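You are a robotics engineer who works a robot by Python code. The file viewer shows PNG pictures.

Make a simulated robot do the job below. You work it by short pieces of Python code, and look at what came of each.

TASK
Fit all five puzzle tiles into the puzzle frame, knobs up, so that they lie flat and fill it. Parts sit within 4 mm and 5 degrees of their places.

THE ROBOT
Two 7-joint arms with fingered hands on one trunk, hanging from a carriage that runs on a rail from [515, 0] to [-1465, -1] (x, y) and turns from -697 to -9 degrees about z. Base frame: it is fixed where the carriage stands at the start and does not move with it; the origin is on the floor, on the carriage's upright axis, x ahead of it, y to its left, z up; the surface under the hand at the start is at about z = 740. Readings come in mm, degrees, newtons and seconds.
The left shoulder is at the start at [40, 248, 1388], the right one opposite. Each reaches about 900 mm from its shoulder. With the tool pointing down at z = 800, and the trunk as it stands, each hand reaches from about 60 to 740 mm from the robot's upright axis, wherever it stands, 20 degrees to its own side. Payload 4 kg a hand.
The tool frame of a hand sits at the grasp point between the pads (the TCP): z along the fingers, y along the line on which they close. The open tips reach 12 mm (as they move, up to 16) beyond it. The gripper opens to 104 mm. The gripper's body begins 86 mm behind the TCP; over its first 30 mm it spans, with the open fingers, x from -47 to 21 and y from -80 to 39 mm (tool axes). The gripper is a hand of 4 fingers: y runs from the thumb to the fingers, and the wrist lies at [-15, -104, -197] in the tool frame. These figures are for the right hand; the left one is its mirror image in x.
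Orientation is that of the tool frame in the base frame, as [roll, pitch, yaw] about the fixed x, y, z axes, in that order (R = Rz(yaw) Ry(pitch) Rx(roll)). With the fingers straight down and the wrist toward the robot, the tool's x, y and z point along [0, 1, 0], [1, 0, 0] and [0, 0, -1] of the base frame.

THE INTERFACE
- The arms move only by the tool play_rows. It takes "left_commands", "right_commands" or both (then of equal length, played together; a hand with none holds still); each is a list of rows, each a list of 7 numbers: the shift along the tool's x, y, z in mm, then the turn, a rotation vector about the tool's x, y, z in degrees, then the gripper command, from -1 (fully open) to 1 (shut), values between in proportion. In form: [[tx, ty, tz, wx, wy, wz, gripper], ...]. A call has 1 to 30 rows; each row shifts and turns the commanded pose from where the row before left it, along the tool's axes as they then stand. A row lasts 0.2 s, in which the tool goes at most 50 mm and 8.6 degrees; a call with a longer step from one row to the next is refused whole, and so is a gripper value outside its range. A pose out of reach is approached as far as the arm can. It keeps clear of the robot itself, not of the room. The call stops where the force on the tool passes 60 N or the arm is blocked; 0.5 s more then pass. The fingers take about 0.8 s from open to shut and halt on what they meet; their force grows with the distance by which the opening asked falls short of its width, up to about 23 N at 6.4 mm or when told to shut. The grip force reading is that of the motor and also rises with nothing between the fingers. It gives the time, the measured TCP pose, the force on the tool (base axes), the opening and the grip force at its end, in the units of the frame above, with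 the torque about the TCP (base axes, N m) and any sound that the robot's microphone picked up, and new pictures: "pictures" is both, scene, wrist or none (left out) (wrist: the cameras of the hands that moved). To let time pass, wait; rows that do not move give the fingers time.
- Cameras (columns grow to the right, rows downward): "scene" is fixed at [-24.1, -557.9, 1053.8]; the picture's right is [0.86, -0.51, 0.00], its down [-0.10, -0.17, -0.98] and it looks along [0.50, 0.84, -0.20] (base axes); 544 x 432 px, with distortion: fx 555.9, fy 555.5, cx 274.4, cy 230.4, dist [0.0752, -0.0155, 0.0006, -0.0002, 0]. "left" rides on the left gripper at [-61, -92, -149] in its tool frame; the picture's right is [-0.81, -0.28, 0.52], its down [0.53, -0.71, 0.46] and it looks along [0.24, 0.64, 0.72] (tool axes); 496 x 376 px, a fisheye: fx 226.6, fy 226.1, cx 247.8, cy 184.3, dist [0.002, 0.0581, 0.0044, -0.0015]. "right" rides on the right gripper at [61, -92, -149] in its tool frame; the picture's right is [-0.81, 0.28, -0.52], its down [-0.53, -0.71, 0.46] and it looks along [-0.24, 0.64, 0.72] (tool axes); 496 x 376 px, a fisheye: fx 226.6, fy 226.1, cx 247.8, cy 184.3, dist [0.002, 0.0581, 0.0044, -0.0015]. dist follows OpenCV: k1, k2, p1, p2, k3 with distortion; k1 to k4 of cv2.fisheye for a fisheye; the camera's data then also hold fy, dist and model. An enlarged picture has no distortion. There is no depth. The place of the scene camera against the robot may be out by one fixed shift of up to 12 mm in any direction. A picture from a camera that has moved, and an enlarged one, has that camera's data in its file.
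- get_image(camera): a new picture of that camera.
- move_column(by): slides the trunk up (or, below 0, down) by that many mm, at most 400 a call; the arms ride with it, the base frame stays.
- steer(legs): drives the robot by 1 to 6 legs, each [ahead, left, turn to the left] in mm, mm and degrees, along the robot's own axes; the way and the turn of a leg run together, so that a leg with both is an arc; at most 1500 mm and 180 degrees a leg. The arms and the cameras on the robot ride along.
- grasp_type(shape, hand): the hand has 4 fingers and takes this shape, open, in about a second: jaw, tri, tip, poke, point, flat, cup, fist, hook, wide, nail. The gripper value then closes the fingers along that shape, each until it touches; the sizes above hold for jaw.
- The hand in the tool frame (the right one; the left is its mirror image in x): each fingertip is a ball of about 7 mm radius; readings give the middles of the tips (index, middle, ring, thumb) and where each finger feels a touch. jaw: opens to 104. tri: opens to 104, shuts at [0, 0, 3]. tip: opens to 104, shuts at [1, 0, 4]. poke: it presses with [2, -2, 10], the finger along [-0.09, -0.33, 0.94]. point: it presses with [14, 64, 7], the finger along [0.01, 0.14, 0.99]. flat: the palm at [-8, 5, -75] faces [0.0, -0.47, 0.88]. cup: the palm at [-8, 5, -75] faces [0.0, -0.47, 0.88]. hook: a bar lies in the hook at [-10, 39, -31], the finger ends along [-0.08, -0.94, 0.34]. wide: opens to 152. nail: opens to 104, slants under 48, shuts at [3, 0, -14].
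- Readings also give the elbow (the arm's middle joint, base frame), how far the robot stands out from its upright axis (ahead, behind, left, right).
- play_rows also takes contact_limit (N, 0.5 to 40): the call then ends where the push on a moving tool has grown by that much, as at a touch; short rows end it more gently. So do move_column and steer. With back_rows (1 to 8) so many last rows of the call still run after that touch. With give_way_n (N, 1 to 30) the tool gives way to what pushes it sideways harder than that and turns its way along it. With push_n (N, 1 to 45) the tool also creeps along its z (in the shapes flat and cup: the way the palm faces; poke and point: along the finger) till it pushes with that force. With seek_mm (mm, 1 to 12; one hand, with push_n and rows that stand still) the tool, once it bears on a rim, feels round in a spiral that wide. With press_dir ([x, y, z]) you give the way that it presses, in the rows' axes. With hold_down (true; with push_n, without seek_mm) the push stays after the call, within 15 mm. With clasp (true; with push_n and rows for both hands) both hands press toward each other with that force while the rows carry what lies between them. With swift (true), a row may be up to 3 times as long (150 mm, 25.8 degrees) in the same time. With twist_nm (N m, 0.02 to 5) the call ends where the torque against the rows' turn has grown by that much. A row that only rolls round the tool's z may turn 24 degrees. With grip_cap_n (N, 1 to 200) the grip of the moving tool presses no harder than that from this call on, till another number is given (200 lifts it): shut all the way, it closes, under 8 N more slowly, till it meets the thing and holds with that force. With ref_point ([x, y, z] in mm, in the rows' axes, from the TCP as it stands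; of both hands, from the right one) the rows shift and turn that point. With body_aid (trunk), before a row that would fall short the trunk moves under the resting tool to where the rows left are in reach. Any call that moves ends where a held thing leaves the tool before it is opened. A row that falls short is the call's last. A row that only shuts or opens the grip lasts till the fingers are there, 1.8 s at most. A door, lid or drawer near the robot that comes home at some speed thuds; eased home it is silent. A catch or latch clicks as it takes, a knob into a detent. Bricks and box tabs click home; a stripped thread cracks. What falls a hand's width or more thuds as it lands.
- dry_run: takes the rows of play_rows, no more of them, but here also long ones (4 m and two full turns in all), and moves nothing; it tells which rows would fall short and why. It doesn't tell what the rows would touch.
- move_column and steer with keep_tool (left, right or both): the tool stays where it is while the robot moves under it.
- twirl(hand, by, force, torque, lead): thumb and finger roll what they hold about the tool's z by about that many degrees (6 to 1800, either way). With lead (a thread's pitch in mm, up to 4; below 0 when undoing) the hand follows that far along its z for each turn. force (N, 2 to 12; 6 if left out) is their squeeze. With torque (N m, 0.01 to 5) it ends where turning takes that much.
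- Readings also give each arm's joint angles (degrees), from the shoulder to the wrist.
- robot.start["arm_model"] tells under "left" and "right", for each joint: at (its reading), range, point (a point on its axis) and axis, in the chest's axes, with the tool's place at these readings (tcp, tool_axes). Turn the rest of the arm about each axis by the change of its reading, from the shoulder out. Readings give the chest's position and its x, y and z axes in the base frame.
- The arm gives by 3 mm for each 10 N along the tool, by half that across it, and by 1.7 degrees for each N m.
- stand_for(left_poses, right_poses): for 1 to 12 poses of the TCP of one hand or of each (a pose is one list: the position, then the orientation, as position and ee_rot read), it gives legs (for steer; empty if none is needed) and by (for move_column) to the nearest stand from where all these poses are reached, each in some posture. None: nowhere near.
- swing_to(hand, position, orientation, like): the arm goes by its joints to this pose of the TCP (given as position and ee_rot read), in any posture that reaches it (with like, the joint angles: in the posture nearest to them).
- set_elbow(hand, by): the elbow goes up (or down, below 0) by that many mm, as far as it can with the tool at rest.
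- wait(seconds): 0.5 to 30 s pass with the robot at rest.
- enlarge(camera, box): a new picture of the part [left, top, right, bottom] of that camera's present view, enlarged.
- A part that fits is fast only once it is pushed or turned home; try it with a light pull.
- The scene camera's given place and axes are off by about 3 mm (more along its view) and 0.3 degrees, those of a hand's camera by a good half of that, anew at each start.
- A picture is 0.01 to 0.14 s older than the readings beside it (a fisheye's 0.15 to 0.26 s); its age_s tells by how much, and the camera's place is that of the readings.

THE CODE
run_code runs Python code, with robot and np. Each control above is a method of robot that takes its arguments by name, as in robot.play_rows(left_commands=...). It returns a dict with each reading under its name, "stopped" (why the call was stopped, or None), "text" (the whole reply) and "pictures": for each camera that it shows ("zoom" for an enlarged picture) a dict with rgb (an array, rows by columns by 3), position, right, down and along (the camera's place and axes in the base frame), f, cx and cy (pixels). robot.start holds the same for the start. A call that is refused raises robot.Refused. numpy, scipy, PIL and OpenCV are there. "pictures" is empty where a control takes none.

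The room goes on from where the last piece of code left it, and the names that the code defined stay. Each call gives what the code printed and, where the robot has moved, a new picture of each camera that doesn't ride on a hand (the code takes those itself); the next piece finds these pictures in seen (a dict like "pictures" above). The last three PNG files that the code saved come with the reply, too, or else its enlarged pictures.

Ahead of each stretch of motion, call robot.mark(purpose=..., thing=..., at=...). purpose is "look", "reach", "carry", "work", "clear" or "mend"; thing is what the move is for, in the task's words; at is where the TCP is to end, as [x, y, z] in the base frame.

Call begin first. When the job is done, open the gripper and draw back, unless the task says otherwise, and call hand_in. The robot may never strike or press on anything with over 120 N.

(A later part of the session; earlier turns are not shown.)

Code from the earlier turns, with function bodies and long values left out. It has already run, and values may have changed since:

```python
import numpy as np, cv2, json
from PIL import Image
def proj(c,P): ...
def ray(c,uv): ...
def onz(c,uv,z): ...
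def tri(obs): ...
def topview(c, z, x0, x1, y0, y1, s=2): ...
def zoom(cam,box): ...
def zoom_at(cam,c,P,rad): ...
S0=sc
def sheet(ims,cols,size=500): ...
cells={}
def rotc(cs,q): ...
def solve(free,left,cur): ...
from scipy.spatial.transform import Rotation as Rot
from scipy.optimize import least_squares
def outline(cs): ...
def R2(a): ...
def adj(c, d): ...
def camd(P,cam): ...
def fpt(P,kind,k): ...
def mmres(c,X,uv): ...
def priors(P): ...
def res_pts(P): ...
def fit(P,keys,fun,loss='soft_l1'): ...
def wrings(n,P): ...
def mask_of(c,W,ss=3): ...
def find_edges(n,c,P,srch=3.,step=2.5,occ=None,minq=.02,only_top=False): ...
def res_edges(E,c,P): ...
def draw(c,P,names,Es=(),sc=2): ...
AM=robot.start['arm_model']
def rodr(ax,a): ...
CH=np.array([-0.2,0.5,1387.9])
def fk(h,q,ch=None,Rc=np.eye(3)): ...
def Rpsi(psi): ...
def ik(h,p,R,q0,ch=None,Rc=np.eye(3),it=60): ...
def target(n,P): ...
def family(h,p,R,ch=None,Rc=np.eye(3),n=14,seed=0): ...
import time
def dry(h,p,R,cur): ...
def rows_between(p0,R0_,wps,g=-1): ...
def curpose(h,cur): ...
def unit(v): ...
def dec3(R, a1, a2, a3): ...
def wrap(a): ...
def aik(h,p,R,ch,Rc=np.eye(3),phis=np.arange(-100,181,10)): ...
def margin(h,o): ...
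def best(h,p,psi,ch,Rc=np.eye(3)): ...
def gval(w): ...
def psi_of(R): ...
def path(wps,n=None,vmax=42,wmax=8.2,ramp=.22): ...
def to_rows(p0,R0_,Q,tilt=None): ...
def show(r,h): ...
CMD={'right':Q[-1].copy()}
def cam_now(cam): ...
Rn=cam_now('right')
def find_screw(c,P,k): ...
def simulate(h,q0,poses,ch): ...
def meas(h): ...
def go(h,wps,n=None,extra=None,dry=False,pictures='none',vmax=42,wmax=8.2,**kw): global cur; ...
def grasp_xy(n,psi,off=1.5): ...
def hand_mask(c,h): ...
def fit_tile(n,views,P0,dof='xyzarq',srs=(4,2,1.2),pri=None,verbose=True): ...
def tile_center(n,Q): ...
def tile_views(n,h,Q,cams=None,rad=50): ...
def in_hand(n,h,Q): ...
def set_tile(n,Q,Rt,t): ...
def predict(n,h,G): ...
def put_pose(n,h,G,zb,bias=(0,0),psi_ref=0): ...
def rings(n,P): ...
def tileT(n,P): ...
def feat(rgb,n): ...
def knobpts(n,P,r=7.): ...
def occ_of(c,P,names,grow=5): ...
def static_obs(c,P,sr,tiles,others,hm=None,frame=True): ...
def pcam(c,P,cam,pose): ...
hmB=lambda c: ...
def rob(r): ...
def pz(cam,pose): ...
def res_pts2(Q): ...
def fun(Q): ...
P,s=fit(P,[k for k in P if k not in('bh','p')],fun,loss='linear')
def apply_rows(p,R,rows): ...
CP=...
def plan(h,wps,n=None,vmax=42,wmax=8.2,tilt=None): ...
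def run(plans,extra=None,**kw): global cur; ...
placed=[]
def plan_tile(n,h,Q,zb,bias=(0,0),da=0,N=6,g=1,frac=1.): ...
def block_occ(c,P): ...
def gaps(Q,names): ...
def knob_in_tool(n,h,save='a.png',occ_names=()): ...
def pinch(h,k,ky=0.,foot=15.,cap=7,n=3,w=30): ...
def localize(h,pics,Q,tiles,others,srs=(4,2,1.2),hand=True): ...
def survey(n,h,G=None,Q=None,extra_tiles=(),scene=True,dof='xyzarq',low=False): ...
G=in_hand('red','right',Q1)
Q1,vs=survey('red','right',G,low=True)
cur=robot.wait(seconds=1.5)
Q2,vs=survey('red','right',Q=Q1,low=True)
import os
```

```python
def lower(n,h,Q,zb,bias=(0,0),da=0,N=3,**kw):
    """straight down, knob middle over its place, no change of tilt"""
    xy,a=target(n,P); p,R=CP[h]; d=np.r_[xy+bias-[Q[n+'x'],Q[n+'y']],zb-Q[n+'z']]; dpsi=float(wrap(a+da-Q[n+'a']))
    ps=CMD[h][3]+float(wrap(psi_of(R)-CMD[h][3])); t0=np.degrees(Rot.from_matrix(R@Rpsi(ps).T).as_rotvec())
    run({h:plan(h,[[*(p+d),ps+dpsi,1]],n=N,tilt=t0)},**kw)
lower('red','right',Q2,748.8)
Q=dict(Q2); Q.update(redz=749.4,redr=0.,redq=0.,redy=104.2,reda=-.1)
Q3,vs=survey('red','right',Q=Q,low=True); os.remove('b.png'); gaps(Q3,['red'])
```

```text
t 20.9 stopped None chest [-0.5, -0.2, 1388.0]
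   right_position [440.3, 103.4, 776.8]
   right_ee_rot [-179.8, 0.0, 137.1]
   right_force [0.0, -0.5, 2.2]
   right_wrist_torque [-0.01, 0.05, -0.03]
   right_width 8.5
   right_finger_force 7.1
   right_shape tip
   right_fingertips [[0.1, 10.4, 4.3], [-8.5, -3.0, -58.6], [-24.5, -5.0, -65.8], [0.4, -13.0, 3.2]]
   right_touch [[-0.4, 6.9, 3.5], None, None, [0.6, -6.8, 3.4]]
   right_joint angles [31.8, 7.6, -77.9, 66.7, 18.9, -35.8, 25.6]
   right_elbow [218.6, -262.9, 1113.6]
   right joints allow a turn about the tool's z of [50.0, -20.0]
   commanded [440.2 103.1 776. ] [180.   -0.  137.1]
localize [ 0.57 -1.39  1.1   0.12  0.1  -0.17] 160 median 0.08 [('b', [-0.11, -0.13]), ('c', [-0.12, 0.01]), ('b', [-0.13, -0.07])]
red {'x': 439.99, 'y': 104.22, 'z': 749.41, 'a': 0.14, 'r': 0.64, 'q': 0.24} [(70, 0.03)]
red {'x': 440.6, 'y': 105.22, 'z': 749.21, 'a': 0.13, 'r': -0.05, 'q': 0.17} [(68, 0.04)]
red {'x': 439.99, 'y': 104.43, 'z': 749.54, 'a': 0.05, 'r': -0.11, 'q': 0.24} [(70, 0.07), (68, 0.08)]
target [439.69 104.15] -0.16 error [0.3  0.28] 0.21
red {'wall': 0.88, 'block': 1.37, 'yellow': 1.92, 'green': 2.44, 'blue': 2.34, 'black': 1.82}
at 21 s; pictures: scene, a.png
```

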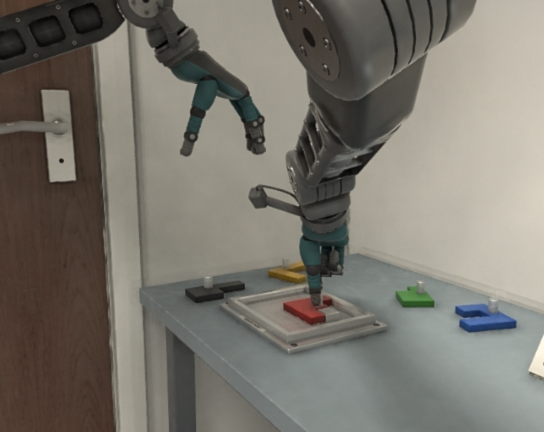

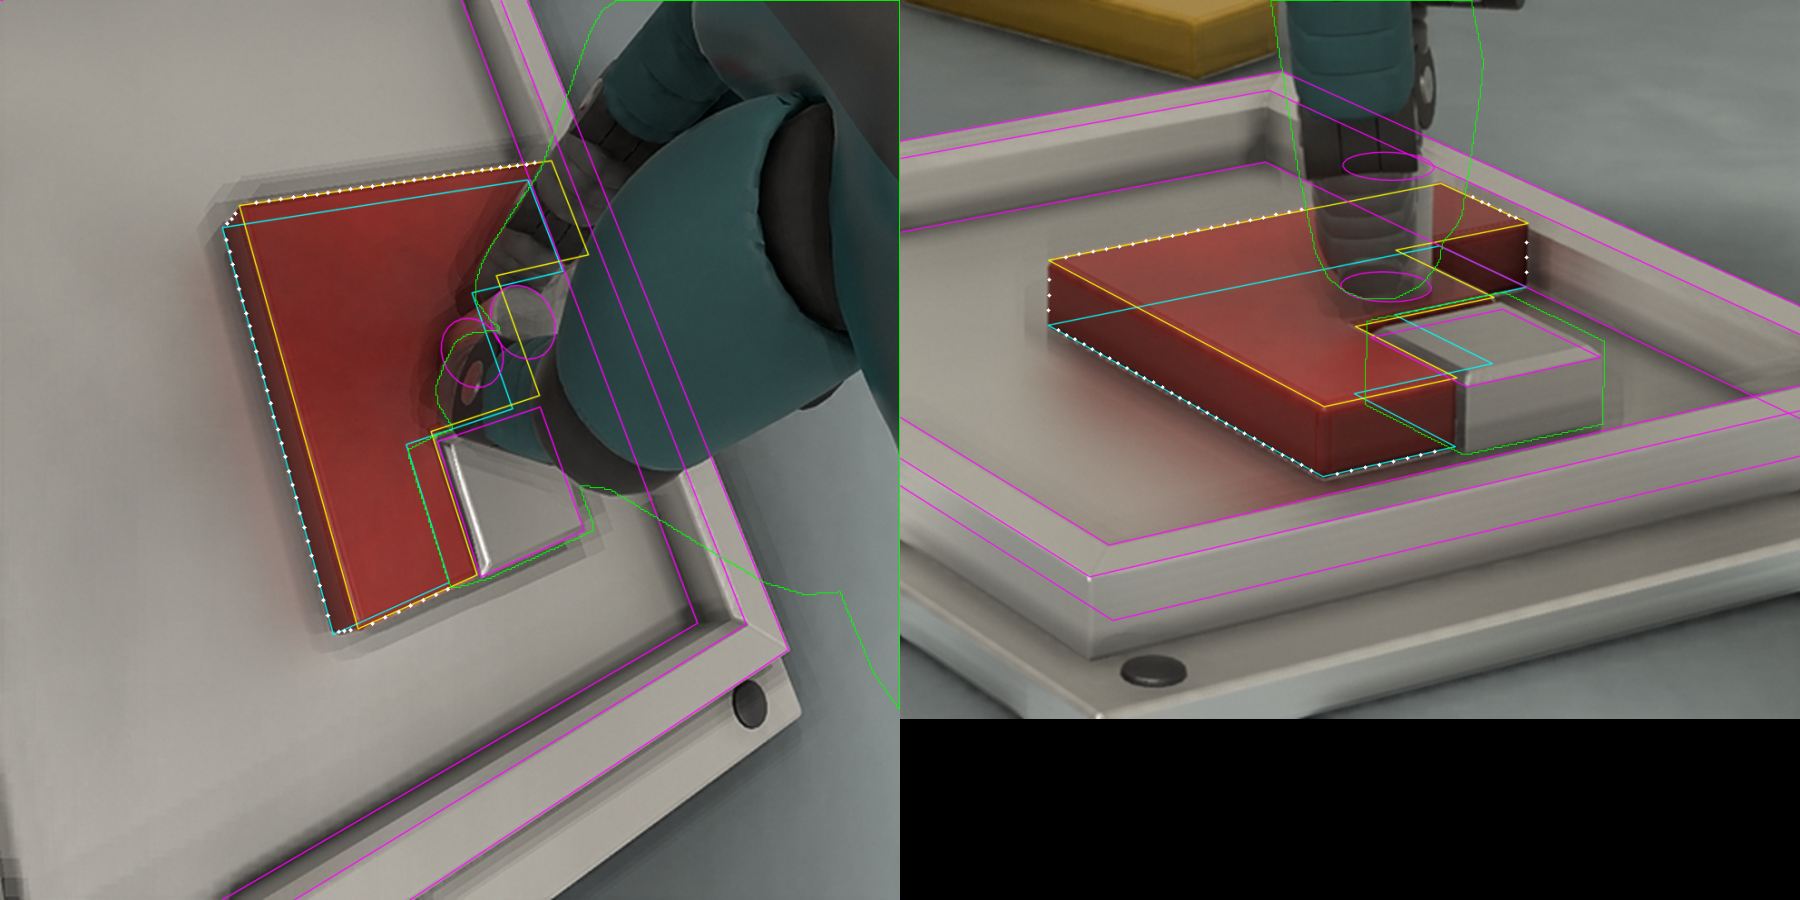

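```python
P.update({k:Q3[k] for k in Q3 if k.startswith('red')}); P.update(redr=0.,redq=0.,redz=749.5); placed=['red']
for n in cells:
    c=np.mean(cells[n],0)*26; print(n,'com',np.linalg.norm(c).round(1),'dir',round(np.degrees(np.arctan2(c[1],c[0]))+P[n+'a'],1))
def sim_path(h,q0,wps,ch,Rc=np.eye(3)):
    Q=path(wps,vmax=15,wmax=4); q=np.array(q0,float); lo,hi=np.array(AM[h]['range']).T; qs=[];el=[];oks=[]
    for w in Q:
        q,ok=ik(h,w[:3],Rpsi(w[3]),q,ch,Rc,it=25); qs.append(q); oks.append(ok); el.append(fk(h,q,ch,Rc)[2][3])
    qs=np.array(qs); el=np.array(el); m=np.minimum(qs-lo,hi-qs)
    return dict(q=qs,el=el,ok=all(oks),m=m.min(0),Q=Q)
def rep(name,s): print('  ',name.ljust(12),'ok' if s['ok'] else 'FAIL','margins',s['m'].round().astype(int),'q',s['q'][-1].round().astype(int),'elbow end',s['el'][-1].round(),'at max y',s['el'][s['el'][:,1].argmax()].round())
def seq(h,q0,start,items,ch,Rc=np.eye(3)):
    w=list(start); q=q0
    for n,pk,dl in items:
        a=[P[n+'x'],P[n+'y'],770,pk,0]; b=[*target(n,P)[0],777,pk+dl,0]
        s=sim_path(h,q,[w,[(w[0]+a[0])/2,(w[1]+a[1])/2,max(w[2]-60,830),(w[3]+a[3])/2,0],a],ch,Rc); rep(n+' pick',s); q=s['q'][-1]
        s=sim_path(h,q,[a,[(b[0]+a[0])/2,(b[1]+a[1])/2,820,(b[3]+a[3])/2,0],b],ch,Rc); rep(n+' put',s); q=s['q'][-1]; w=b
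    return q
for dz in(0,-60,-120):
    print('left dz',dz)
    seq('left',cur['left_joint angles'],[335.2,197.8,993.7+dz,0,0],[('black',92,-178),('yellow',92,-196.5),('green',14,-150)],CH+[0,0,dz])
for dz in(-140,-200,-260):
    print('right dz',dz)
    seq('right',cur['right_joint angles'],[440,103,776+dz,47,0],[('green',-20,210),('blue',-15,196)],CH+[0,0,dz])
```

```text
yellow com 13.0 dir -73.6
green com 11.6 dir -183.8
blue com 17.9 dir -182.4
red com 12.3 dir 135.1
black com 9.7 dir -65.6
left dz 0
   black pick   ok margins [ 35   6 135   2 111  38  78] q [-13 -17   7  91 -53 -76  94] elbow end [   2.  158. 1077.] at max y [ -92.  321. 1099.]
   black put    ok margins [43  6 93 35 82 39 78] q [ 23  34 -54  73  82 -50 -76] elbow end [ 169.  408. 1134.] at max y [  99.  452. 1140.]
   yellow pick  ok margins [63 22 93 47 82 36 68] q [ 22  -1  -2  52 -38 -79 104] elbow end [ 188.  242. 1098.] at max y [ 121.  450. 1144.]
   yellow put   ok margins [65 22 83 50 82 36 69] q [ 33  20 -64  62  82 -57 -85] elbow end [ 222.  332. 1131.] at max y [ 135.  416. 1125.]
   green pick   ok margins [92 17 84 28 82 58 88] q [ 37  -6 -38  30 -17 -40  63] elbow end [ 252.  198. 1146.] at max y [ 209.  367. 1136.]
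   green put    ok margins [91 18 74 29 79 45 68] q [  34   24  -73   69   85  -70 -104] elbow end [ 222.  355. 1139.] at max y [ 203.  390. 1144.]
left dz -60
   black pick   ok margins [ 35   4 135   2 110  33  85] q [-15 -19   5 103 -54 -82  87] elbow end [ -10.  145. 1023.] at max y [ -92.  321. 1039.]
   black put    ok margins [ 41   4 106  25  91  33  86] q [ 17  34 -41  85  73 -61 -69] elbow end [ 144.  415. 1068.] at max y [  78.  445. 1070.]
   yellow pick  ok margins [ 61  20 106  37  92  28  77] q [ 18  -3   1  67 -41 -87  95] elbow end [ 168.  230. 1029.] at max y [  97.  442. 1072.]
   yellow put   ok margins [63 20 95 39 92 28 78] q [ 28  22 -52  75  72 -67 -77] elbow end [ 202.  348. 1063.] at max y [ 116.  409. 1054.]
   green pick   ok margins [88 20 95 51 92 48 96] q [ 29  -3 -30  53 -16 -53  51] elbow end [ 221.  218. 1059.] at max y [ 189.  366. 1063.]
   green put    ok margins [86 21 86 51 87 35 75] q [ 29  27 -61  82  77 -80 -97] elbow end [ 201.  373. 1073.] at max y [ 182.  393. 1073.]
left dz -120
   black pick   ok margins [ 35   3 135   2 109  26  92] q [-16 -20   3 113 -55 -89  80] elbow end [-14. 138. 966.] at max y [-92. 321. 979.]
   black put    ok margins [ 42   3 117  16  97  26  92] q [ 13  33 -30  95  67 -72 -64] elbow end [129. 410. 999.] at max y [ 69. 427. 997.]
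   yellow pick  ok margins [ 61  18 117  29  97  21  85] q [ 17  -5   3  78 -43 -94  87] elbow end [163. 222. 967.] at max y [ 87. 424. 997.]
   yellow put   ok margins [ 63  18 104  31  97  21  85] q [ 25  22 -43  85  67 -77 -71] elbow end [190. 349. 996.] at max y [109. 392. 984.]
   green pick   ok margins [ 86  20 104  50  97  38 101] q [ 27  -3 -26  66 -16 -63  45] elbow end [209. 219. 991.] at max y [181. 356. 995.]
   green put    ok margins [84 20 96 47 90 26 81] q [ 26  27 -51  92  74 -89 -91] elbow end [ 187.  376. 1007.] at max y [ 173.  386. 1004.]
right dz -140
   green pick   ok margins [ 98   3  69  27 146  41  95] q [ 51 -20 -58  29  -3 -64  77] elbow end [ 281. -115. 1073.] at max y [ 281. -115. 1073.]
   green put    ok margins [108   4  61  29  75  16  48] q [  55   -5  -86   59   86  -99 -124] elbow end [ 302. -191. 1063.] at max y [ 280. -118. 1070.]
   blue pick    ok margins [109  18  61  52  74  16  48] q [ 45   2 -56  54   4 -65  65] elbow end [ 283. -233. 1031.] at max y [ 303. -192. 1063.]
   blue put     ok margins [109   3  62  36  75  20  49] q [  55  -20  -85   38   88  -95 -123] elbow end [ 283. -109. 1081.] at max y [ 283. -109. 1081.]
right dz -200
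   green pick   ok margins [ 98   9  69  44 144  33  97] q [ 51 -14 -59  46   1 -76  75] elbow end [ 291. -146. 1008.] at max y [ 291. -146. 1008.]
   green put    ok margins [112  10  65  45  74  11  54] q [  57   -2  -82   68   89 -104 -118] elbow end [ 314. -206. 1017.] at max y [ 291. -148. 1006.]
   blue pick    ok margins [112  21  65  55  73  11  55] q [ 48   6 -57  64   8 -73  64] elbow end [ 293. -254.  983.] at max y [ 314. -207. 1017.]
   blue put     ok margins [112   8  65  49  74  16  58] q [  58  -15  -82   51   89  -99 -114] elbow end [ 302. -134. 1031.] at max y [ 302. -134. 1031.]
right dz -260
   green pick   ok margins [ 98  12  69  44 140  27  99] q [ 55 -11 -59  55   5 -84  73] elbow end [ 305. -161.  960.] at max y [ 305. -161.  960.]
   green put    ok margins [111  13  70  53  72   5  60] q [  59   -1  -77   75   91 -110 -112] elbow end [ 322. -213.  969.] at max y [ 305. -163.  959.]
   blue pick    ok margins [111  22  70  51  71   5  61] q [ 52   8 -57  71  12 -81  63] elbow end [ 306. -267.  940.] at max y [ 323. -214.  969.]
   blue put     ok margins [109  10  70  53  72  11  64] q [  61  -13  -77   59   91 -104 -108] elbow end [ 314. -145.  985.] at max y [ 314. -145.  985.]
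at 21 s; pictures: none, as the robot has not moved
```

```python
s=sim_path('right',[15.5,30.7,-64.4,89.5,-1.9,-42.7,52.7],[[423,-85,767,20,0],[423,-81,795,21,0],[431,10,812,34,0],[440,104.7,795,48,0]],CH); print(s['q'][-1].round(1),'real [33.1, 9.5, -78.7, 71.3, 19.9, -38.2, 25.8]')
def Rz(a): return Rot.from_euler('z',a,degrees=True).as_matrix()
def seq2(dx,hd,dz,items,verbose=False):
    ch=CH+[dx,0,dz]; Rc=Rz(hd); q=cur['left_joint angles']; p=fk('left',q,ch,Rc)[0]; w=[*p,hd,0]; ms=[];ey=[];ok=True;er=[]
    for n,pk,dl in items:
        a=[P[n+'x'],P[n+'y'],770,pk,0]; b=[*target(n,P)[0],777,pk+dl,0]
        for nm,wp in((' pick',[w,[(w[0]+a[0])/2,(w[1]+a[1])/2,max(w[2]-60,830),(w[3]+a[3])/2,0],a]),(' put',[a,[(b[0]+a[0])/2,(b[1]+a[1])/2,820,(b[3]+a[3])/2,0],b])):
            s=sim_path('left',q,wp,ch,Rc); q=s['q'][-1]; m=s['m'].copy(); m[3]=s['q'][:,3].min()-15; ms.append(m); ey.append(s['el'][:,1].max()); ok&=s['ok']
            er.append(np.linalg.norm(s['el'][:,:2]-ch[:2],axis=1).min())
            if verbose: rep(n+nm,s)
        w=b
    return ok,np.min(ms,0).round().astype(int),np.round(ey).astype(int),round(min(er))
items=[('black',100,-178),('yellow',100,-196.5),('green',5,-150),('blue',5,-164)]
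t0=time.time()
for dx,hd,dz in[(-100,-35,-100),(-100,-45,-100),(-150,-45,-100),(-150,-45,-160),(-150,-60,-100),(-200,-60,-100),(-200,-60,-160),(-100,-60,-100),(-150,-70,-100),(-150,-60,-40)]:
    print(dx,hd,dz,seq2(dx,hd,dz,items),round(time.time()-t0))
```

```text
[ 32.9   9.4 -78.3  71.1  20.1 -38.2  25.5] real [33.1, 9.5, -78.7, 71.3, 19.9, -38.2, 25.8]
-100 -35 -100 (True, array([ 13,   5, 108,  46,  60,  15,  54]), array([318, 473, 475, 450, 413, 421, 396, 411]), 170) 1
-100 -45 -100 (False, array([ 0,  2, 99, 58, 11, 18, 45]), array([303, 451, 451, 433, 405, 408, 387, 372]), 174) 3
-150 -45 -100 (True, array([ 0,  6, 97, 43, 30, 17, 45]), array([301, 447, 446, 427, 380, 375, 367, 374]), 189) 4
-150 -45 -160 (False, array([20,  0, 92, 54, 63, 12, 53]), array([297, 401, 401, 394, 376, 390, 377, 398]), 151) 6
-150 -60 -100 (False, array([ 0,  0, 81, 57, 52, 18, 42]), array([264, 384, 386, 385, 362, 366, 351, 357]), 197) 7
-200 -60 -100 (False, array([ 0,  0, 80, 42, 49, 19, 38]), array([265, 387, 386, 378, 342, 345, 328, 333]), 186) 9
-200 -60 -160 (False, array([ 2,  0, 77, 53, 55, 11, 44]), array([253, 370, 371, 372, 347, 353, 340, 353]), 179) 10
-100 -60 -100 (False, array([ 0,  0, 74, 69, 58, 19, 46]), array([264, 377, 379, 385, 374, 380, 368, 375]), 211) 12
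-150 -70 -100 (False, array([ 0,  0, 67, 62, 56, 19, 38]), array([246, 335, 339, 341, 327, 332, 323, 328]), 213) 14
-150 -60 -40 (False, array([ 0,  0, 77, 45, 52, 26, 37]), array([259, 385, 385, 375, 345, 348, 332, 336]), 196) 16
at 21 s; pictures: none, as the robot has not moved
```

```python
def room_clear(h,q,ch,Rc=np.eye(3)):
    t,R,pts,_=fk(h,q,ch,Rc); S,E,W=pts[1],pts[3],pts[5]
    X=np.vstack([np.linspace(S,E,7)[2:],np.linspace(E,W,7),[t+R@[(61 if h=='right' else -61),-92,-149]]]); r=np.r_[[55,55,58,63,63],[63,63,55,50,50,50,55],[25]]
    wall=np.where((X[:,0]>190)&(X[:,0]<290),434,449)-X[:,1]-r
    hx=np.clip(X[:,0],20,160); hy=np.clip(X[:,1],405,450); handle=np.linalg.norm(X-np.c_[hx,hy,np.full(len(X),1023)],axis=1)-r-10
    return min(wall.min(),handle.min(),(774-X[:,0]-r).min())
def carry_opts(h,n,pk,dl,ch,Rc=np.eye(3),phis=range(-40,61,10)):
    a=[P[n+'x'],P[n+'y'],770,pk,0]; b=[*target(n,P)[0],777,pk+dl,0]; out=[]
    for ph,q0,E,W in aik(h,a[:3],Rpsi(pk),ch,Rc,phis=list(phis)):
        if q0[5]>0: continue
        s=sim_path(h,q0,[a,[(b[0]+a[0])/2,(b[1]+a[1])/2,820,(b[3]+a[3])/2,0],b],ch,Rc)
        if not s['ok']: continue
        m=s['m'].copy(); m[3]=min(m[3]+10,s['q'][:,3].min()-15)
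        out.append((ph,round(m.min()),int(m.argmin())+1,round(min(room_clear(h,q,ch,Rc) for q in s['q'][::2]))))
    return out
t0=time.time()
for dx,hd,dz in[(0,0,-200),(0,0,-280),(-80,0,-200),(-80,0,-280),(-80,-20,-200),(-80,-20,-280),(-130,-35,-200),(-130,-35,-260)]:
    print(dx,hd,dz)
    for n,pk,dl in[('black',90,-178),('yellow',90,-196.5),('green',12,-150),('blue',8,-164)]:
        print('    ',n,carry_opts('left',n,pk,dl,CH+[dx,0,dz],Rz(hd)))
print(time.time()-t0)
```

```text
0 0 -200
     black [(-20, 7, 2, -13), (-10, 7, 6, -49), (0, 1, 6, -82)]
     yellow [(-30, 0, 2, 89), (-20, 8, 2, 62), (-10, 14, 6, 31), (0, 9, 6, 1), (10, 6, 6, -35), (20, 3, 6, -65), (30, 1, 6, -88), (40, 1, 6, -105), (50, 1, 6, -120), (60, 3, 6, -136)]
     green [(-20, 0, 6, 55), (-10, 1, 6, 50), (0, 7, 6, 28), (10, 13, 6, 6), (20, 18, 6, -26), (30, 24, 6, -49), (40, 29, 6, -68), (50, 34, 6, -82), (60, 39, 6, -91)]
     blue [(-10, 0, 6, -9), (0, 0, 6, -9), (10, 3, 6, -23), (20, 9, 6, -50), (30, 14, 6, -64), (40, 19, 6, -74), (50, 23, 2, -81), (60, 24, 2, -85)]
0 0 -280
     black []
     yellow [(-20, 0, 6, 96), (-10, 6, 6, 80), (0, 0, 6, 49)]
     green [(-10, 0, 6, 30), (0, 0, 6, 30), (10, 0, 6, 29), (20, 7, 6, -2), (30, 13, 6, -33), (40, 19, 6, -59), (50, 25, 6, -79), (60, 30, 6, -93)]
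     blue [(0, 0, 6, -47), (10, 0, 6, -47), (20, 0, 6, -47), (30, 3, 6, -57), (40, 8, 6, -73), (50, 14, 6, -85), (60, 19, 6, -93)]
-80 0 -200
     black [(-20, 6, 2, 29), (-10, 8, 6, 4), (0, 3, 6, -29)]
     yellow [(-30, 0, 2, 110), (-20, 9, 2, 83), (-10, 16, 2, 54), (0, 15, 6, 25), (10, 12, 6, -5), (20, 10, 6, -35), (30, 9, 6, -63), (40, 9, 6, -72), (50, 9, 6, -86), (60, 11, 6, -95)]
     green [(-20, 0, 6, 69), (-10, 0, 6, 69), (0, 3, 6, 56), (10, 8, 6, 32), (20, 13, 6, 8), (30, 18, 6, -16), (40, 23, 6, -35), (50, 27, 6, -45), (60, 31, 6, -45)]
     blue []
-80 0 -280
     black [(-20, 4, 2, 78)]
     yellow [(-30, 0, 2, 109), (-20, 3, 6, 100), (-10, 8, 6, 85), (0, 6, 6, 69), (10, 3, 6, 29), (20, 1, 6, -10), (60, 2, 6, -101)]
     green [(-20, 0, 6, 62), (-10, 0, 6, 62), (0, 0, 6, 62), (10, 0, 6, 62), (20, 4, 6, 50), (30, 9, 6, 23), (40, 14, 6, -12), (50, 19, 6, -35), (60, 24, 6, -49)]
     blue [(0, 0, 6, -5), (10, 0, 6, -5), (20, 0, 6, -5), (30, 0, 6, -5), (40, 2, 6, -18), (50, 6, 6, -39), (60, 11, 6, -48)]
-80 -20 -200
     black [(-20, 2, 2, 7), (-10, 11, 6, -34), (0, 5, 6, -72)]
     yellow [(-40, 0, 2, 129), (-30, 5, 2, 115), (-20, 13, 2, 82), (-10, 16, 6, 49), (0, 11, 6, 12), (10, 8, 6, -28), (20, 5, 6, -62), (30, 3, 6, -86), (40, 2, 6, -103), (50, 3, 6, -113), (60, 5, 6, -125)]
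     green [(-30, 0, 6, 67), (-20, 0, 6, 67), (-10, 1, 6, 65), (0, 7, 6, 38), (10, 13, 6, 10), (20, 19, 6, -19), (30, 24, 6, -46), (40, 29, 6, -64), (50, 34, 6, -76), (60, 39, 6, -82)]
     blue [(-30, 0, 6, -5), (-20, 0, 6, -5), (-10, 0, 6, -5), (0, 0, 6, -5), (10, 5, 6, -28), (20, 11, 6, -49), (30, 17, 6, -60), (40, 22, 6, -69), (50, 26, 6, -73), (60, 30, 6, -75)]
-80 -20 -280
     black []
     yellow [(-40, 0, 2, 116), (-30, 0, 6, 116), (-20, 0, 6, 116), (-10, 5, 6, 104), (0, 2, 6, 66)]
     green [(-30, 0, 6, 50), (-20, 0, 6, 50), (-10, 0, 6, 50), (0, 0, 6, 50), (10, 0, 6, 38), (20, 7, 6, 5), (30, 13, 6, -27), (40, 19, 6, -56), (50, 25, 6, -77), (60, 31, 6, -88)]
     blue [(-30, 0, 6, -39), (-20, 0, 6, -39), (-10, 0, 6, -39), (0, 0, 6, -39), (10, 0, 6, -39), (20, 0, 6, -39), (30, 6, 6, -57), (40, 12, 6, -73), (50, 18, 6, -82), (60, 23, 6, -87)]
-130 -35 -200
     black [(-20, 0, 2, 39), (-10, 7, 2, -4), (0, 9, 6, -45), (10, 4, 6, -73), (20, 1, 6, -90)]
     yellow [(-40, 0, 6, 162), (-30, 6, 6, 141), (-20, 12, 6, 108), (-10, 19, 6, 68), (0, 14, 6, 27), (10, 10, 6, -14), (20, 8, 6, -50), (30, 6, 6, -73), (40, 5, 6, -79), (50, 0, 1, -86), (60, 0, 1, -92)]
     green [(-40, 0, 6, 80), (-30, 0, 6, 80), (-20, 0, 6, 80), (-10, 0, 6, 80), (0, 6, 6, 50), (10, 13, 6, 20), (20, 20, 6, -6), (30, 26, 6, -31), (40, 32, 6, -48), (50, 37, 6, -63), (60, 43, 6, -60)]
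     blue [(-40, 0, 6, 6), (-30, 0, 6, 6), (-20, 0, 6, 6), (-10, 0, 6, 6), (0, 0, 6, 6), (10, 6, 6, -19), (20, 13, 6, -37), (30, 20, 6, -49), (40, 28, 6, -56), (50, 36, 6, -55), (60, 39, 6, -51)]
-130 -35 -260
     black []
     yellow [(-40, 0, 6, 147), (-30, 0, 6, 147), (-20, 0, 6, 147), (-10, 7, 6, 119), (0, 7, 6, 76), (10, 3, 6, 32), (60, 1, 6, -87)]
     green [(-40, 0, 6, 66), (-30, 0, 6, 66), (-20, 0, 6, 66), (-10, 0, 6, 66), (0, 0, 6, 66), (10, 2, 6, 56), (20, 9, 6, 27), (30, 16, 6, -13), (40, 23, 6, -38), (50, 30, 6, -60), (60, 38, 6, -60)]
     blue [(-40, 0, 6, -4), (-30, 0, 6, -4), (-20, 0, 6, -4), (-10, 0, 6, -4), (0, 0, 6, -4), (10, 0, 6, -4), (20, 2, 6, -15), (30, 9, 6, -46), (40, 18, 6, -61), (50, 37, 6, -59), (60, 37, 6, -60)]
33.53033185005188
at 21 s; pictures: none, as the robot has not moved
```

```python
def post(h,p,psi,ph,ch,Rc=np.eye(3)):
    f=[o for o in aik(h,p,Rpsi(psi),ch,Rc,phis=[ph]) if o[1][5]<0]
    return f[0][1] if f else None
def swing_eval(h,qa,qb,ch,Rc=np.eye(3),v=True):
    o=[]
    for u in np.linspace(0,1,11):
        q=qa+(qb-qa)*u; t,R,pts,_=fk(h,q,ch,Rc); tl=np.degrees(np.arccos(-R[2,2]))
        o.append([*t,psi_of(R),tl,*pts[3],room_clear(h,q,ch,Rc)])
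    if v: print(qa.round(),qb.round()); print(np.array(o).round().astype(int))
    return np.array(o)
ch=CH+[0,0,-60]
swing_eval('left',post('left',[346,297,830],92,0,ch),post('left',[440,156,830],-86,10,ch),ch)
swing_eval('left',post('left',[527,333,830],100,0,ch),post('left',[440,52,830],-96,15,ch),ch)
def swivel(h,q,ch,Rc=np.eye(3)):
    pts=fk(h,q,ch,Rc)[2]; S,E,W=pts[1],pts[3],pts[5]; n=unit(W-S); dn=unit(np.array([0,0,-1.])+n*n[2]); sd=np.cross(n,dn)*(1 if h=='left' else -1)
    return np.degrees(np.arctan2((E-S)@sd,(E-S)@dn))
for dz in(-60,-120,-170):
  ch=CH+[0,0,dz]
  for n,pk,dl in[('black',92,-178),('yellow',100,-196.5)]:
    a=np.array([P[n+'x'],P[n+'y'],770,pk,0]); b=np.array([*target(n,P)[0],777,pk+dl,0])
    for ph0 in(-20,-10):
      q0=post('left',a[:3],pk,ph0,ch)
      if q0 is None: continue
      for f in(.4,.55):
        m_=a+(b-a)*f; m_[2]=820
        s1=sim_path('left',q0,[a,m_],ch); q1=post('left',m_[:3],m_[3],0,ch); s2=sim_path('left',q1,[m_,b],ch)
        print(dz,n,ph0,f,'swivel mid',round(swivel('left',s1['q'][-1],ch)),'end',round(swivel('left',s2['q'][-1],ch)),'clear',round(min(room_clear('left',q,ch) for q in s1['q'])),round(min(room_clear('left',q,ch) for q in s2['q'])),s1['m'].round().astype(int),s2['m'].round().astype(int))
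```

```text
code33:8: RuntimeWarning: invalid value encountered in arccos
  q=qa+(qb-qa)*u; t,R,pts,_=fk(h,q,ch,Rc); tl=np.degrees(np.arccos(-R[2,2]))
[ -14.    3.  -11.  113.  -37. -104.   95.] [  5.   8.  -5.  94.  45. -91. -78.]
code33:10: RuntimeWarning: invalid value encountered in cast
  if v: print(qa.round(),qb.round()); print(np.array(o).round().astype(int))
[[                 346                  297                  830
                    92 -9223372036854775808                  -11
                   259                 1006                   78]
 [                 347                  275                  815
                    77                   12                    0
                   262                 1005                   73]
 [                 348                  254                  806
                    61                   22                   10
                   265                 1004                   69]
 [                 349                  237                  801
                    44                   30                   21
                   268                 1003                   65]
 [                 352                  223                  799
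                    23                   35                   32
                   271                 1003                   62]
 [                 358                  211                  800
                     1                   37                   43
                   274                 1003                   59]
 [                 367                  201                  802
                   -22                   35                   54
                   277                 1004                   56]
 [                 380                  191                  806
                   -42                   30                   64
                   280                 1004                   53]
 [                 397                  181                  811
                   -58                   22                   75
                   283                 1006                   50]
 [                 417                  169                  819
                   -73                   12                   86
                   287                 1007                   46]
 [                 440                  156                  830
                   -86 -9223372036854775808                   96
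                   290                 1010                   43]]
[  20.   -1.   -2.   74.  -37. -101.   98.] [ 13.   8. -23.  88.  48. -85. -73.]
[[                 527                  333                  830
                   100 -9223372036854775808                  178
                   243                 1033                   90]
 [                 522                  298                  819
                    83                   11                  174
                   247                 1031                   86]
 [                 514                  265                  812
                    66                   21                  170
                   251                 1029                   82]
 [                 504                  235                  809
                    46                   28                  166
                   255                 1028                   77]
 [                 493                  207                  809
                    25                   32                  163
                   259                 1026                   73]
 [                 482                  181                  809
                     1                   34                  159
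                   263                 1025                   69]
 [                 472                  157                  811
                   -23                   32                  154
                   267                 1023                   65]
 [                 463                  133                  813
                   -44                   28                  150
                   271                 1022                   61]
 [                 455                  108                  817
                   -63                   21                  146
                   275                 1021                   57]
 [                 448                   81                  822
                   -80                   11                  142
                   279                 1020                   53]
 [                 440                   52                  830
                   -96 -9223372036854775808                  137
                   283                 1019                   49]]
-60 black -20 0.4 swivel mid 11 end 51 clear 34 -52 [ 42  10 135  25 114  29  82] [ 41  26 107  25  92  53 103]
-60 black -20 0.55 swivel mid 32 end 33 clear -33 -37 [ 42  10 130  26 114  29  82] [ 43  24 124  26 104  43  98]
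-60 black -10 0.4 swivel mid 21 end 51 clear -4 -52 [ 44  18 130  25 121  23  77] [ 41  26 107  25  92  53 103]
-60 black -10 0.55 swivel mid 40 end 33 clear -44 -37 [ 45  18 124  26 121  23  77] [ 43  24 124  26 104  43  98]
-60 yellow -20 0.4 swivel mid -3 end 39 clear 98 -38 [ 60  10 133  41 111  30  76] [ 60  24 103  40 100  48 101]
-60 yellow -20 0.55 swivel mid 12 end 26 clear 34 5 [ 59  10 132  39 111  30  76] [ 58  24 114  39 108  41  97]
-60 yellow -10 0.4 swivel mid 9 end 39 clear 47 -38 [ 62  17 133  41 119  26  73] [ 60  24 103  40 100  48 101]
-60 yellow -10 0.55 swivel mid 23 end 26 clear -13 5 [ 62  17 126  39 119  26  73] [ 58  24 114  39 108  41  97]
-120 black -20 0.4 swivel mid 9 end 44 clear 52 -54 [ 43   9 137  15 113  22  89] [ 42  26 117  15  97  43 108]
-120 black -20 0.55 swivel mid 27 end 29 clear -12 -12 [ 42   9 135  17 113  22  89] [ 44  24 129  17 106  34 103]
-120 black -10 0.4 swivel mid 19 end 44 clear 10 -54 [ 45  17 133  15 120  16  83] [ 42  26 117  15  97  43 108]
-120 black -10 0.55 swivel mid 36 end 29 clear -44 -12 [ 44  17 130  17 120  16  83] [ 44  24 129  17 106  34 103]
-120 yellow -20 0.4 swivel mid -4 end 33 clear 102 -10 [ 62   9 134  33 110  23  83] [ 61  24 110  32 104  38 106]
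-120 yellow -20 0.55 swivel mid 8 end 23 clear 55 25 [ 60   9 134  30 110  23  83] [ 60  24 118  31 111  33 103]
-120 yellow -10 0.4 swivel mid 8 end 33 clear 57 -10 [ 63  16 134  33 119  18  79] [ 61  24 110  32 104  38 106]
-120 yellow -10 0.55 swivel mid 20 end 23 clear 11 25 [ 62  16 130  30 119  18  79] [ 60  24 118  31 111  33 103]
-170 black -20 0.4 swivel mid 6 end 38 clear 67 -28 [ 44   8 138   9 111  16  95] [ 44  26 124   9 100  35 112]
-170 black -20 0.55 swivel mid 21 end 25 clear 21 16 [ 44   8 138  10 111  16  95] [ 47  24 133  11 108  26 107]
-170 black -10 0.4 swivel mid 16 end 38 clear 32 -28 [ 46  17 134   9 118  10  89] [ 44  26 124   9 100  35 112]
-170 black -10 0.55 swivel mid 31 end 25 clear -17 16 [ 46  17 134  10 118  10  89] [ 47  24 133  11 108  26 107]
-170 yellow -20 0.4 swivel mid -6 end 28 clear 110 21 [ 64   8 135  27 109  17  89] [ 63  23 116  26 106  30 110]
-170 yellow -20 0.55 swivel mid 4 end 20 clear 78 48 [ 62   8 135  25 109  17  89] [ 62  24 122  25 112  25 107]
-170 yellow -10 0.4 swivel mid 6 end 28 clear 72 21 [ 66  15 135  27 117  12  85] [ 63  23 116  26 106  30 110]
-170 yellow -10 0.55 swivel mid 16 end 20 clear 41 48 [ 64  15 133  25 117  12  85] [ 62  24 122  25 112  25 107]
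at 21 s; pictures: none, as the robot has not moved
```

```python
t0=time.time()
for dx,hd,dz in[(100,0,50),(150,0,100),(200,0,120),(50,-30,70),(100,-30,110),(150,-30,150),(50,-50,120),(0,-50,90),(100,-50,150)]:
    print(dx,hd,dz)
    for n,pk,dl in[('black',100,-178),('yellow',100,-196.5),('green',5,-150),('blue',5,-164)]:
        print('    ',n,carry_opts('left',n,pk,dl,CH+[dx,0,dz],Rz(hd),phis=range(-60,41,20)))
print(time.time()-t0)
```

```text
100 0 50
     black [(-20, 10, 3, -112), (0, 15, 3, -116), (20, 18, 3, -121), (40, 20, 6, -127)]
     yellow [(-40, 0, 2, -29), (-20, 11, 2, -58), (0, 23, 2, -74), (20, 0, 3, -84), (40, 2, 3, -92)]
     green [(-20, 9, 2, -4), (0, 18, 2, -36), (20, 26, 2, -39), (40, 0, 3, -30)]
     blue []
150 0 100
     black [(-40, 4, 2, -97), (-20, 18, 2, -100), (0, 30, 3, -103), (20, 29, 7, -108), (40, 16, 7, -112)]
     yellow [(-40, 0, 2, -50), (-20, 0, 3, -59), (0, 5, 3, -67), (20, 9, 3, -73), (40, 13, 3, -81)]
     green [(-40, 2, 2, -9), (-20, 11, 2, -34), (0, 19, 2, -27), (20, 0, 3, -24), (40, 0, 3, -19)]
     blue []
200 0 120
     black [(-40, 10, 2, -93), (-20, 23, 2, -96), (0, 32, 7, -100), (20, 20, 7, -106), (40, 8, 7, -105)]
     yellow [(-40, 0, 2, -54), (-20, 13, 2, -61), (0, 15, 3, -66), (20, 17, 3, -72), (40, 18, 3, -80)]
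     green [(-40, 4, 2, -28), (-20, 13, 2, -32), (0, 0, 3, -30), (20, 0, 3, -29), (40, 0, 3, -25)]
     blue []
50 -30 70
     black [(0, 8, 2, -89), (20, 18, 1, -94), (40, 23, 1, -97)]
     yellow [(-60, 0, 2, -51), (-40, 0, 2, -51), (-20, 4, 2, -55), (0, 18, 2, -61), (20, 30, 1, -67), (40, 32, 6, -73)]
     green [(-40, 3, 2, 28), (-20, 12, 2, -27), (0, 23, 2, -28), (20, 0, 3, -23), (40, 0, 3, -19)]
     blue [(-60, 0, 2, 9), (-40, 6, 2, -11), (-20, 14, 2, -15), (0, 23, 2, -14), (20, 0, 3, 6), (40, 0, 3, 13)]
100 -30 110
     black [(0, 8, 2, -71), (20, 18, 1, -78), (40, 24, 7, -82)]
     yellow [(-40, 0, 2, -43), (-20, 2, 2, -44), (0, 15, 2, -48), (20, 28, 1, -54), (40, 33, 1, -60)]
     green [(-40, 3, 2, -13), (-20, 0, 3, -18), (0, 0, 3, -16), (20, 5, 3, -15), (40, 11, 3, -13)]
     blue [(-60, 0, 2, -4), (-40, 5, 2, -11), (-20, 0, 3, 3), (0, 0, 3, 8), (20, 0, 3, 12), (40, 10, 3, 16)]
150 -30 150
     black [(0, 9, 2, -36), (20, 18, 7, -58), (40, 16, 7, -57)]
     yellow [(-40, 0, 2, -20), (-20, 0, 2, -20), (0, 12, 2, -26), (20, 25, 2, -30), (40, 32, 1, -35)]
     green [(-40, 4, 3, -6), (-20, 10, 3, -5), (0, 15, 3, -4), (20, 21, 3, -4), (40, 29, 3, -2)]
     blue [(-60, 0, 2, 13), (-40, 0, 3, 14), (-20, 2, 3, 15), (0, 10, 3, 17), (20, 20, 3, 19), (40, 23, 4, 20)]
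50 -50 120
     black [(40, 2, 2, -1)]
     yellow [(-60, 0, 2, 147), (-40, 0, 2, 147), (-20, 0, 2, 0), (0, 4, 2, 1), (20, 15, 2, -2), (40, 16, 1, -7)]
     green [(-60, 0, 2, 190), (-40, 6, 2, 101), (-20, 11, 2, 24), (0, 18, 2, 26), (20, 27, 2, 27), (40, 31, 1, 27)]
     blue [(-60, 7, 2, 37), (-40, 11, 2, 46), (-20, 17, 2, 48), (0, 25, 2, 49), (20, 34, 2, 49), (40, 38, 4, 47)]
0 -50 90
     black [(-60, 0, 2, 125), (20, 0, 2, -28), (40, 7, 1, -30)]
     yellow [(-60, 0, 2, 147), (-40, 0, 2, -9), (-20, 1, 2, -9), (0, 9, 2, -11), (20, 17, 1, -14), (40, 16, 1, -19)]
     green [(-60, 4, 2, 190), (-40, 9, 2, 116), (-20, 14, 2, 39), (0, 21, 2, 25), (20, 31, 2, 26), (40, 33, 1, 28)]
     blue [(-60, 9, 2, 54), (-40, 13, 2, 29), (-20, 19, 2, 30), (0, 27, 2, 52), (20, 36, 2, 55), (40, 38, 4, 56)]
100 -50 150
     black []
     yellow [(-60, 0, 2, 147), (-40, 0, 2, 147), (-20, 0, 2, 22), (0, 0, 2, 22), (20, 9, 2, 21), (40, 17, 1, 16)]
     green [(-40, 4, 2, 92), (-20, 9, 2, 32), (0, 16, 2, 32), (20, 25, 2, 31), (40, 30, 1, 31)]
     blue [(-60, 5, 2, 49), (-40, 9, 2, 49), (-20, 15, 2, 49), (0, 23, 2, 48), (20, 32, 2, 47), (40, 36, 4, 41)]
32.12218475341797
at 21 s; pictures: none, as the robot has not moved
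```

```python
t0=time.time()
def carry_opts2(h,n,pk,dl,ch,Rc,phis):
    a=[P[n+'x'],P[n+'y'],770,pk,0]; b=[*target(n,P)[0],777,pk+dl,0]; out=[]
    for ph,q0,E,W in aik(h,a[:3],Rpsi(pk),ch,Rc,phis=list(phis)):
        if q0[5]>0: continue
        s=sim_path(h,q0,[a,[(b[0]+a[0])/2,(b[1]+a[1])/2,820,(b[3]+a[3])/2,0],b],ch,Rc)
        if not s['ok']: continue
        m=s['m'].copy(); m[3]=min(m[3]+10,s['q'][:,3].min()-15)
        out.append((ph,round(m.min()),int(m.argmin())+1,round(swivel(h,s['q'][-1],ch,Rc))))
    return out
for dx,hd,dz in[(0,45,-60),(100,45,0),(0,65,-30),(80,65,30),(50,85,30)]:
    print(dx,hd,dz)
    for n,pk,dl in[('black',120,-178),('black',100,182),('yellow',115,-196.5),('yellow',95,163.5),('green',-4,210),('green',10,-150),('blue',-5,196)]:
        print('    ',n,pk,dl,carry_opts2('right',n,pk,dl,CH+[dx,0,dz],Rz(hd),range(-20,121,20)))
print(time.time()-t0)
```

```text
0 45 -60
     black 120 -178 [(-20, 0, 2, -31), (0, 0, 2, -31), (20, 0, 2, -31), (40, 2, 2, -28), (60, 8, 6, -5), (80, 1, 6, 17), (100, 0, 6, 33)]
     black 100 182 [(100, 0, 3, 138), (120, 0, 3, 138)]
     yellow 115 -196.5 [(-20, 0, 2, -31), (0, 0, 2, -31), (20, 0, 2, -31), (40, 7, 6, -21), (60, 0, 6, -4)]
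     yellow 95 163.5 [(-20, 0, 6, 59), (0, 0, 6, 59), (20, 3, 6, 64), (40, 8, 7, 73), (60, 11, 7, 83), (80, 13, 7, 93), (100, 15, 7, 103), (120, 15, 7, 120)]
     green -4 210 [(-20, 10, 2, 45), (0, 17, 6, 55), (20, 23, 6, 64), (40, 29, 6, 73), (60, 36, 6, 83), (80, 38, 3, 100), (100, 0, 3, 135), (120, 1, 3, 134)]
     green 10 -150 []
     blue -5 196 [(-20, 10, 2, 29), (0, 18, 6, 43), (20, 24, 6, 53), (40, 29, 6, 61), (60, 34, 6, 69), (80, 40, 6, 78), (100, 37, 3, 97), (120, 0, 3, 133)]
100 45 0
     black 120 -178 [(-20, 0, 2, -36), (0, 0, 2, -36), (20, 0, 2, -36), (40, 0, 2, -36), (60, 7, 2, -25), (80, 10, 6, -7), (100, 5, 6, 10), (120, 0, 7, 59)]
     black 100 182 [(-20, 0, 7, 66), (0, 0, 7, 66), (20, 3, 7, 75), (40, 6, 7, 90), (60, 8, 7, 109), (80, 0, 3, 131), (100, 0, 3, 131), (120, 0, 3, 131)]
     yellow 115 -196.5 [(-20, 0, 2, -38), (0, 0, 2, -38), (20, 0, 2, -38), (40, 0, 2, -38), (60, 10, 6, -24), (80, 1, 6, 3)]
     yellow 95 163.5 [(-20, 0, 6, 37), (0, 6, 6, 49), (20, 13, 6, 60), (40, 19, 6, 71), (60, 23, 7, 82), (80, 25, 7, 93), (100, 26, 7, 101), (120, 0, 3, 131)]
     green -4 210 [(-20, 9, 2, 54), (0, 23, 2, 65), (20, 38, 2, 77), (40, 35, 3, 95), (60, 0, 3, 131), (80, 0, 3, 131), (100, 0, 3, 131), (120, 0, 3, 111)]
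     green 10 -150 []
     blue -5 196 [(-20, 4, 2, 37), (0, 17, 2, 51), (20, 32, 2, 63), (40, 40, 1, 76), (60, 39, 3, 91), (80, 0, 3, 133), (100, 0, 3, 133), (120, 7, 3, 123)]
0 65 -30
     black 120 -178 [(-20, 0, 2, -31), (0, 0, 2, -31), (20, 0, 2, -31), (40, 0, 2, -31), (60, 0, 2, -31), (80, 10, 6, -4), (100, 3, 6, 26), (120, 0, 7, 72)]
     black 100 182 [(-20, 0, 6, 78), (0, 0, 7, 78), (20, 0, 7, 78), (40, 0, 7, 79), (60, 4, 7, 90), (80, 9, 7, 112), (100, 0, 3, 137), (120, 0, 3, 137)]
     yellow 115 -196.5 [(-20, 0, 2, -26), (0, 0, 2, -26), (20, 0, 2, -26), (40, 0, 2, -26), (60, 3, 2, -22), (80, 2, 6, 12), (100, 1, 7, 51)]
     yellow 95 163.5 [(-20, 0, 6, 58), (0, 3, 6, 62), (20, 9, 7, 72), (40, 13, 7, 80), (60, 15, 7, 87), (80, 18, 7, 95), (100, 20, 7, 103), (120, 20, 7, 108)]
     green -4 210 [(-20, 7, 2, 59), (0, 17, 2, 73), (20, 10, 1, 97), (40, 10, 1, 95), (60, 10, 1, 91), (80, 11, 1, 85)]
     green 10 -150 []
     blue -5 196 [(-20, 7, 2, 28), (0, 14, 2, 50), (20, 12, 1, 66), (40, 0, 1, 69), (60, 0, 1, 69), (80, 0, 1, 69), (100, 0, 1, 69)]
80 65 30
     black 120 -178 [(-20, 0, 2, -37), (0, 0, 2, -37), (20, 0, 2, -37), (40, 0, 2, -37), (60, 0, 2, -37), (80, 15, 2, -15), (100, 8, 6, 32), (120, 0, 7, 50)]
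     black 100 182 [(-20, 0, 7, 56), (0, 4, 7, 65), (20, 8, 7, 76), (40, 13, 7, 92), (60, 0, 3, 135), (80, 0, 3, 135), (100, 0, 3, 135), (120, 8, 3, 123)]
     yellow 115 -196.5 [(-20, 0, 2, -32), (0, 0, 2, -32), (20, 0, 2, -32), (40, 0, 2, -32), (60, 0, 2, -32), (80, 3, 2, -28)]
     yellow 95 163.5 [(-20, 4, 7, 42), (0, 12, 7, 55), (20, 17, 7, 65), (40, 21, 7, 75), (60, 24, 7, 84), (80, 28, 7, 96), (100, 0, 3, 137), (120, 15, 3, 123)]
     green -4 210 [(-20, 2, 2, 75), (0, 0, 3, 138), (20, 0, 3, 138), (40, 0, 3, 138), (60, 12, 3, 127), (80, 37, 3, 108), (100, 41, 7, 89)]
     green 10 -150 []
     blue -5 196 [(0, 5, 2, 58), (20, 0, 3, 139), (40, 0, 3, 139), (60, 1, 3, 138), (80, 11, 3, 127), (100, 18, 1, 116), (120, 34, 1, 105)]
50 85 30
     black 120 -178 [(-20, 0, 2, -25), (0, 0, 2, -25), (20, 0, 2, -25), (40, 0, 2, -25), (60, 0, 2, -25), (80, 0, 2, -25), (100, 14, 6, 12), (120, 0, 7, 56)]
     black 100 182 [(-20, 0, 7, 63), (0, 5, 7, 72), (20, 10, 7, 82), (40, 14, 7, 94), (60, 0, 3, 144), (80, 0, 3, 144), (100, 1, 3, 143), (120, 31, 3, 111)]
     yellow 115 -196.5 [(-20, 0, 2, -9), (0, 0, 2, -9), (20, 0, 2, -9), (40, 0, 2, -9), (60, 0, 2, -9), (80, 0, 2, -9)]
     yellow 95 163.5 [(-20, 0, 7, 57), (0, 7, 7, 68), (20, 14, 7, 82), (40, 19, 7, 92), (60, 23, 7, 100), (80, 25, 7, 107), (100, 0, 3, 158), (120, 47, 6, 116)]
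     green -4 210 [(-20, 0, 2, 81), (0, 0, 1, 93), (20, 0, 1, 93), (40, 0, 1, 93), (60, 0, 1, 93), (80, 0, 1, 93), (100, 0, 1, 93)]
     green 10 -150 [(-20, 0, 2, -110)]
     blue -5 196 [(0, 0, 2, 33), (20, 5, 2, 70), (40, 0, 1, 78), (60, 0, 1, 78), (80, 0, 1, 78), (100, 0, 1, 78), (120, 0, 1, 78)]
67.84471130371094
at 21 s; pictures: none, as the robot has not moved
```

```python
def full(dx,hd,items,v=False):
    q=np.array(cur['right_joint angles']); w=[440,103,835,47,0]
    for u in np.linspace(0,1,15): q,ok=ik('right',np.array(w[:3],float),Rpsi(47),q,CH+[dx*min(1,2*u),0,0],Rz(hd*max(0,2*u-1)))
    ch=CH+[dx,0,0]; Rc=Rz(hd); o=[]
    for n,pk,dl in items:
        a=[P[n+'x'],P[n+'y'],770,pk,0]; b=[*target(n,P)[0],777,pk+dl,0]
        for nm,wp in((' pick',[w,[(w[0]+a[0])/2,(w[1]+a[1])/2,830,(w[3]+a[3])/2,0],a]),(' put',[a,[(b[0]+a[0])/2,(b[1]+a[1])/2,820,(b[3]+a[3])/2,0],b])):
            s=sim_path('right',q,wp,ch,Rc); q=s['q'][-1]; m=s['m'].copy(); m[3]=min(m[3],s['q'][:,3].min()-15)
            o.append((int(m.min()) if s['ok'] else -1,int(m.argmin())+1,round(swivel('right',q,ch,Rc))))
            if v: rep(n+nm,s); print('        room',round(min(room_clear('right',q_,ch,Rc) for q_ in s['q'])),'elbow max x',s['el'][s['el'][:,0].argmax()].round())
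        w=b
    return o
items=[('green',-4,210),('blue',-3,196),('yellow',98,163.5),('black',95,182)]
for dx,hd in[(100,45),(130,45),(130,38),(160,35),(100,52),(160,45),(190,30)]: print(dx,hd,full(dx,hd,items))
print('card top',[np.round((lambda c,d:c['position']+d*(-177.5-c['position'][1])/d[1])(Rn,ray(Rn,(597/1.29,130/1.29))))])
```

```text
100 45 [(25, 4, 54), (0, 3, 131), (0, 3, 116), (2, 3, 130), (2, 3, 125), (0, 3, 130), (0, 3, 126), (0, 3, 127)]
130 45 [(24, 4, 50), (0, 3, 128), (0, 3, 118), (3, 3, 125), (4, 3, 125), (0, 3, 128), (0, 3, 123), (0, 3, 128)]
130 38 [(27, 4, 43), (12, 3, 102), (-1, 3, 12), (-1, 3, 110), (11, 3, 123), (6, 3, 119), (-1, 3, 123), (-1, 3, 128)]
160 35 [(27, 4, 38), (13, 3, 100), (11, 3, 60), (15, 3, 95), (7, 3, 125), (8, 3, 103), (17, 3, 49), (10, 7, 104)]
100 52 [(22, 4, 63), (0, 3, 131), (0, 3, 120), (0, 3, 133), (0, 3, 122), (0, 3, 131), (0, 3, 124), (0, 3, 125)]
160 45 [(23, 4, 46), (-1, 3, 107), (-1, 3, 47), (-1, 3, 129), (0, 5, 128), (0, 3, 126), (-1, 3, 121), (-1, 3, 127)]
190 30 [(28, 4, 31), (17, 3, 96), (14, 3, 53), (16, 3, 92), (4, 3, 126), (5, 3, 102), (15, 3, 47), (8, 2, 103)]
card top [array([ 701., -178., 1002.])]
at 21 s; pictures: none, as the robot has not moved
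```

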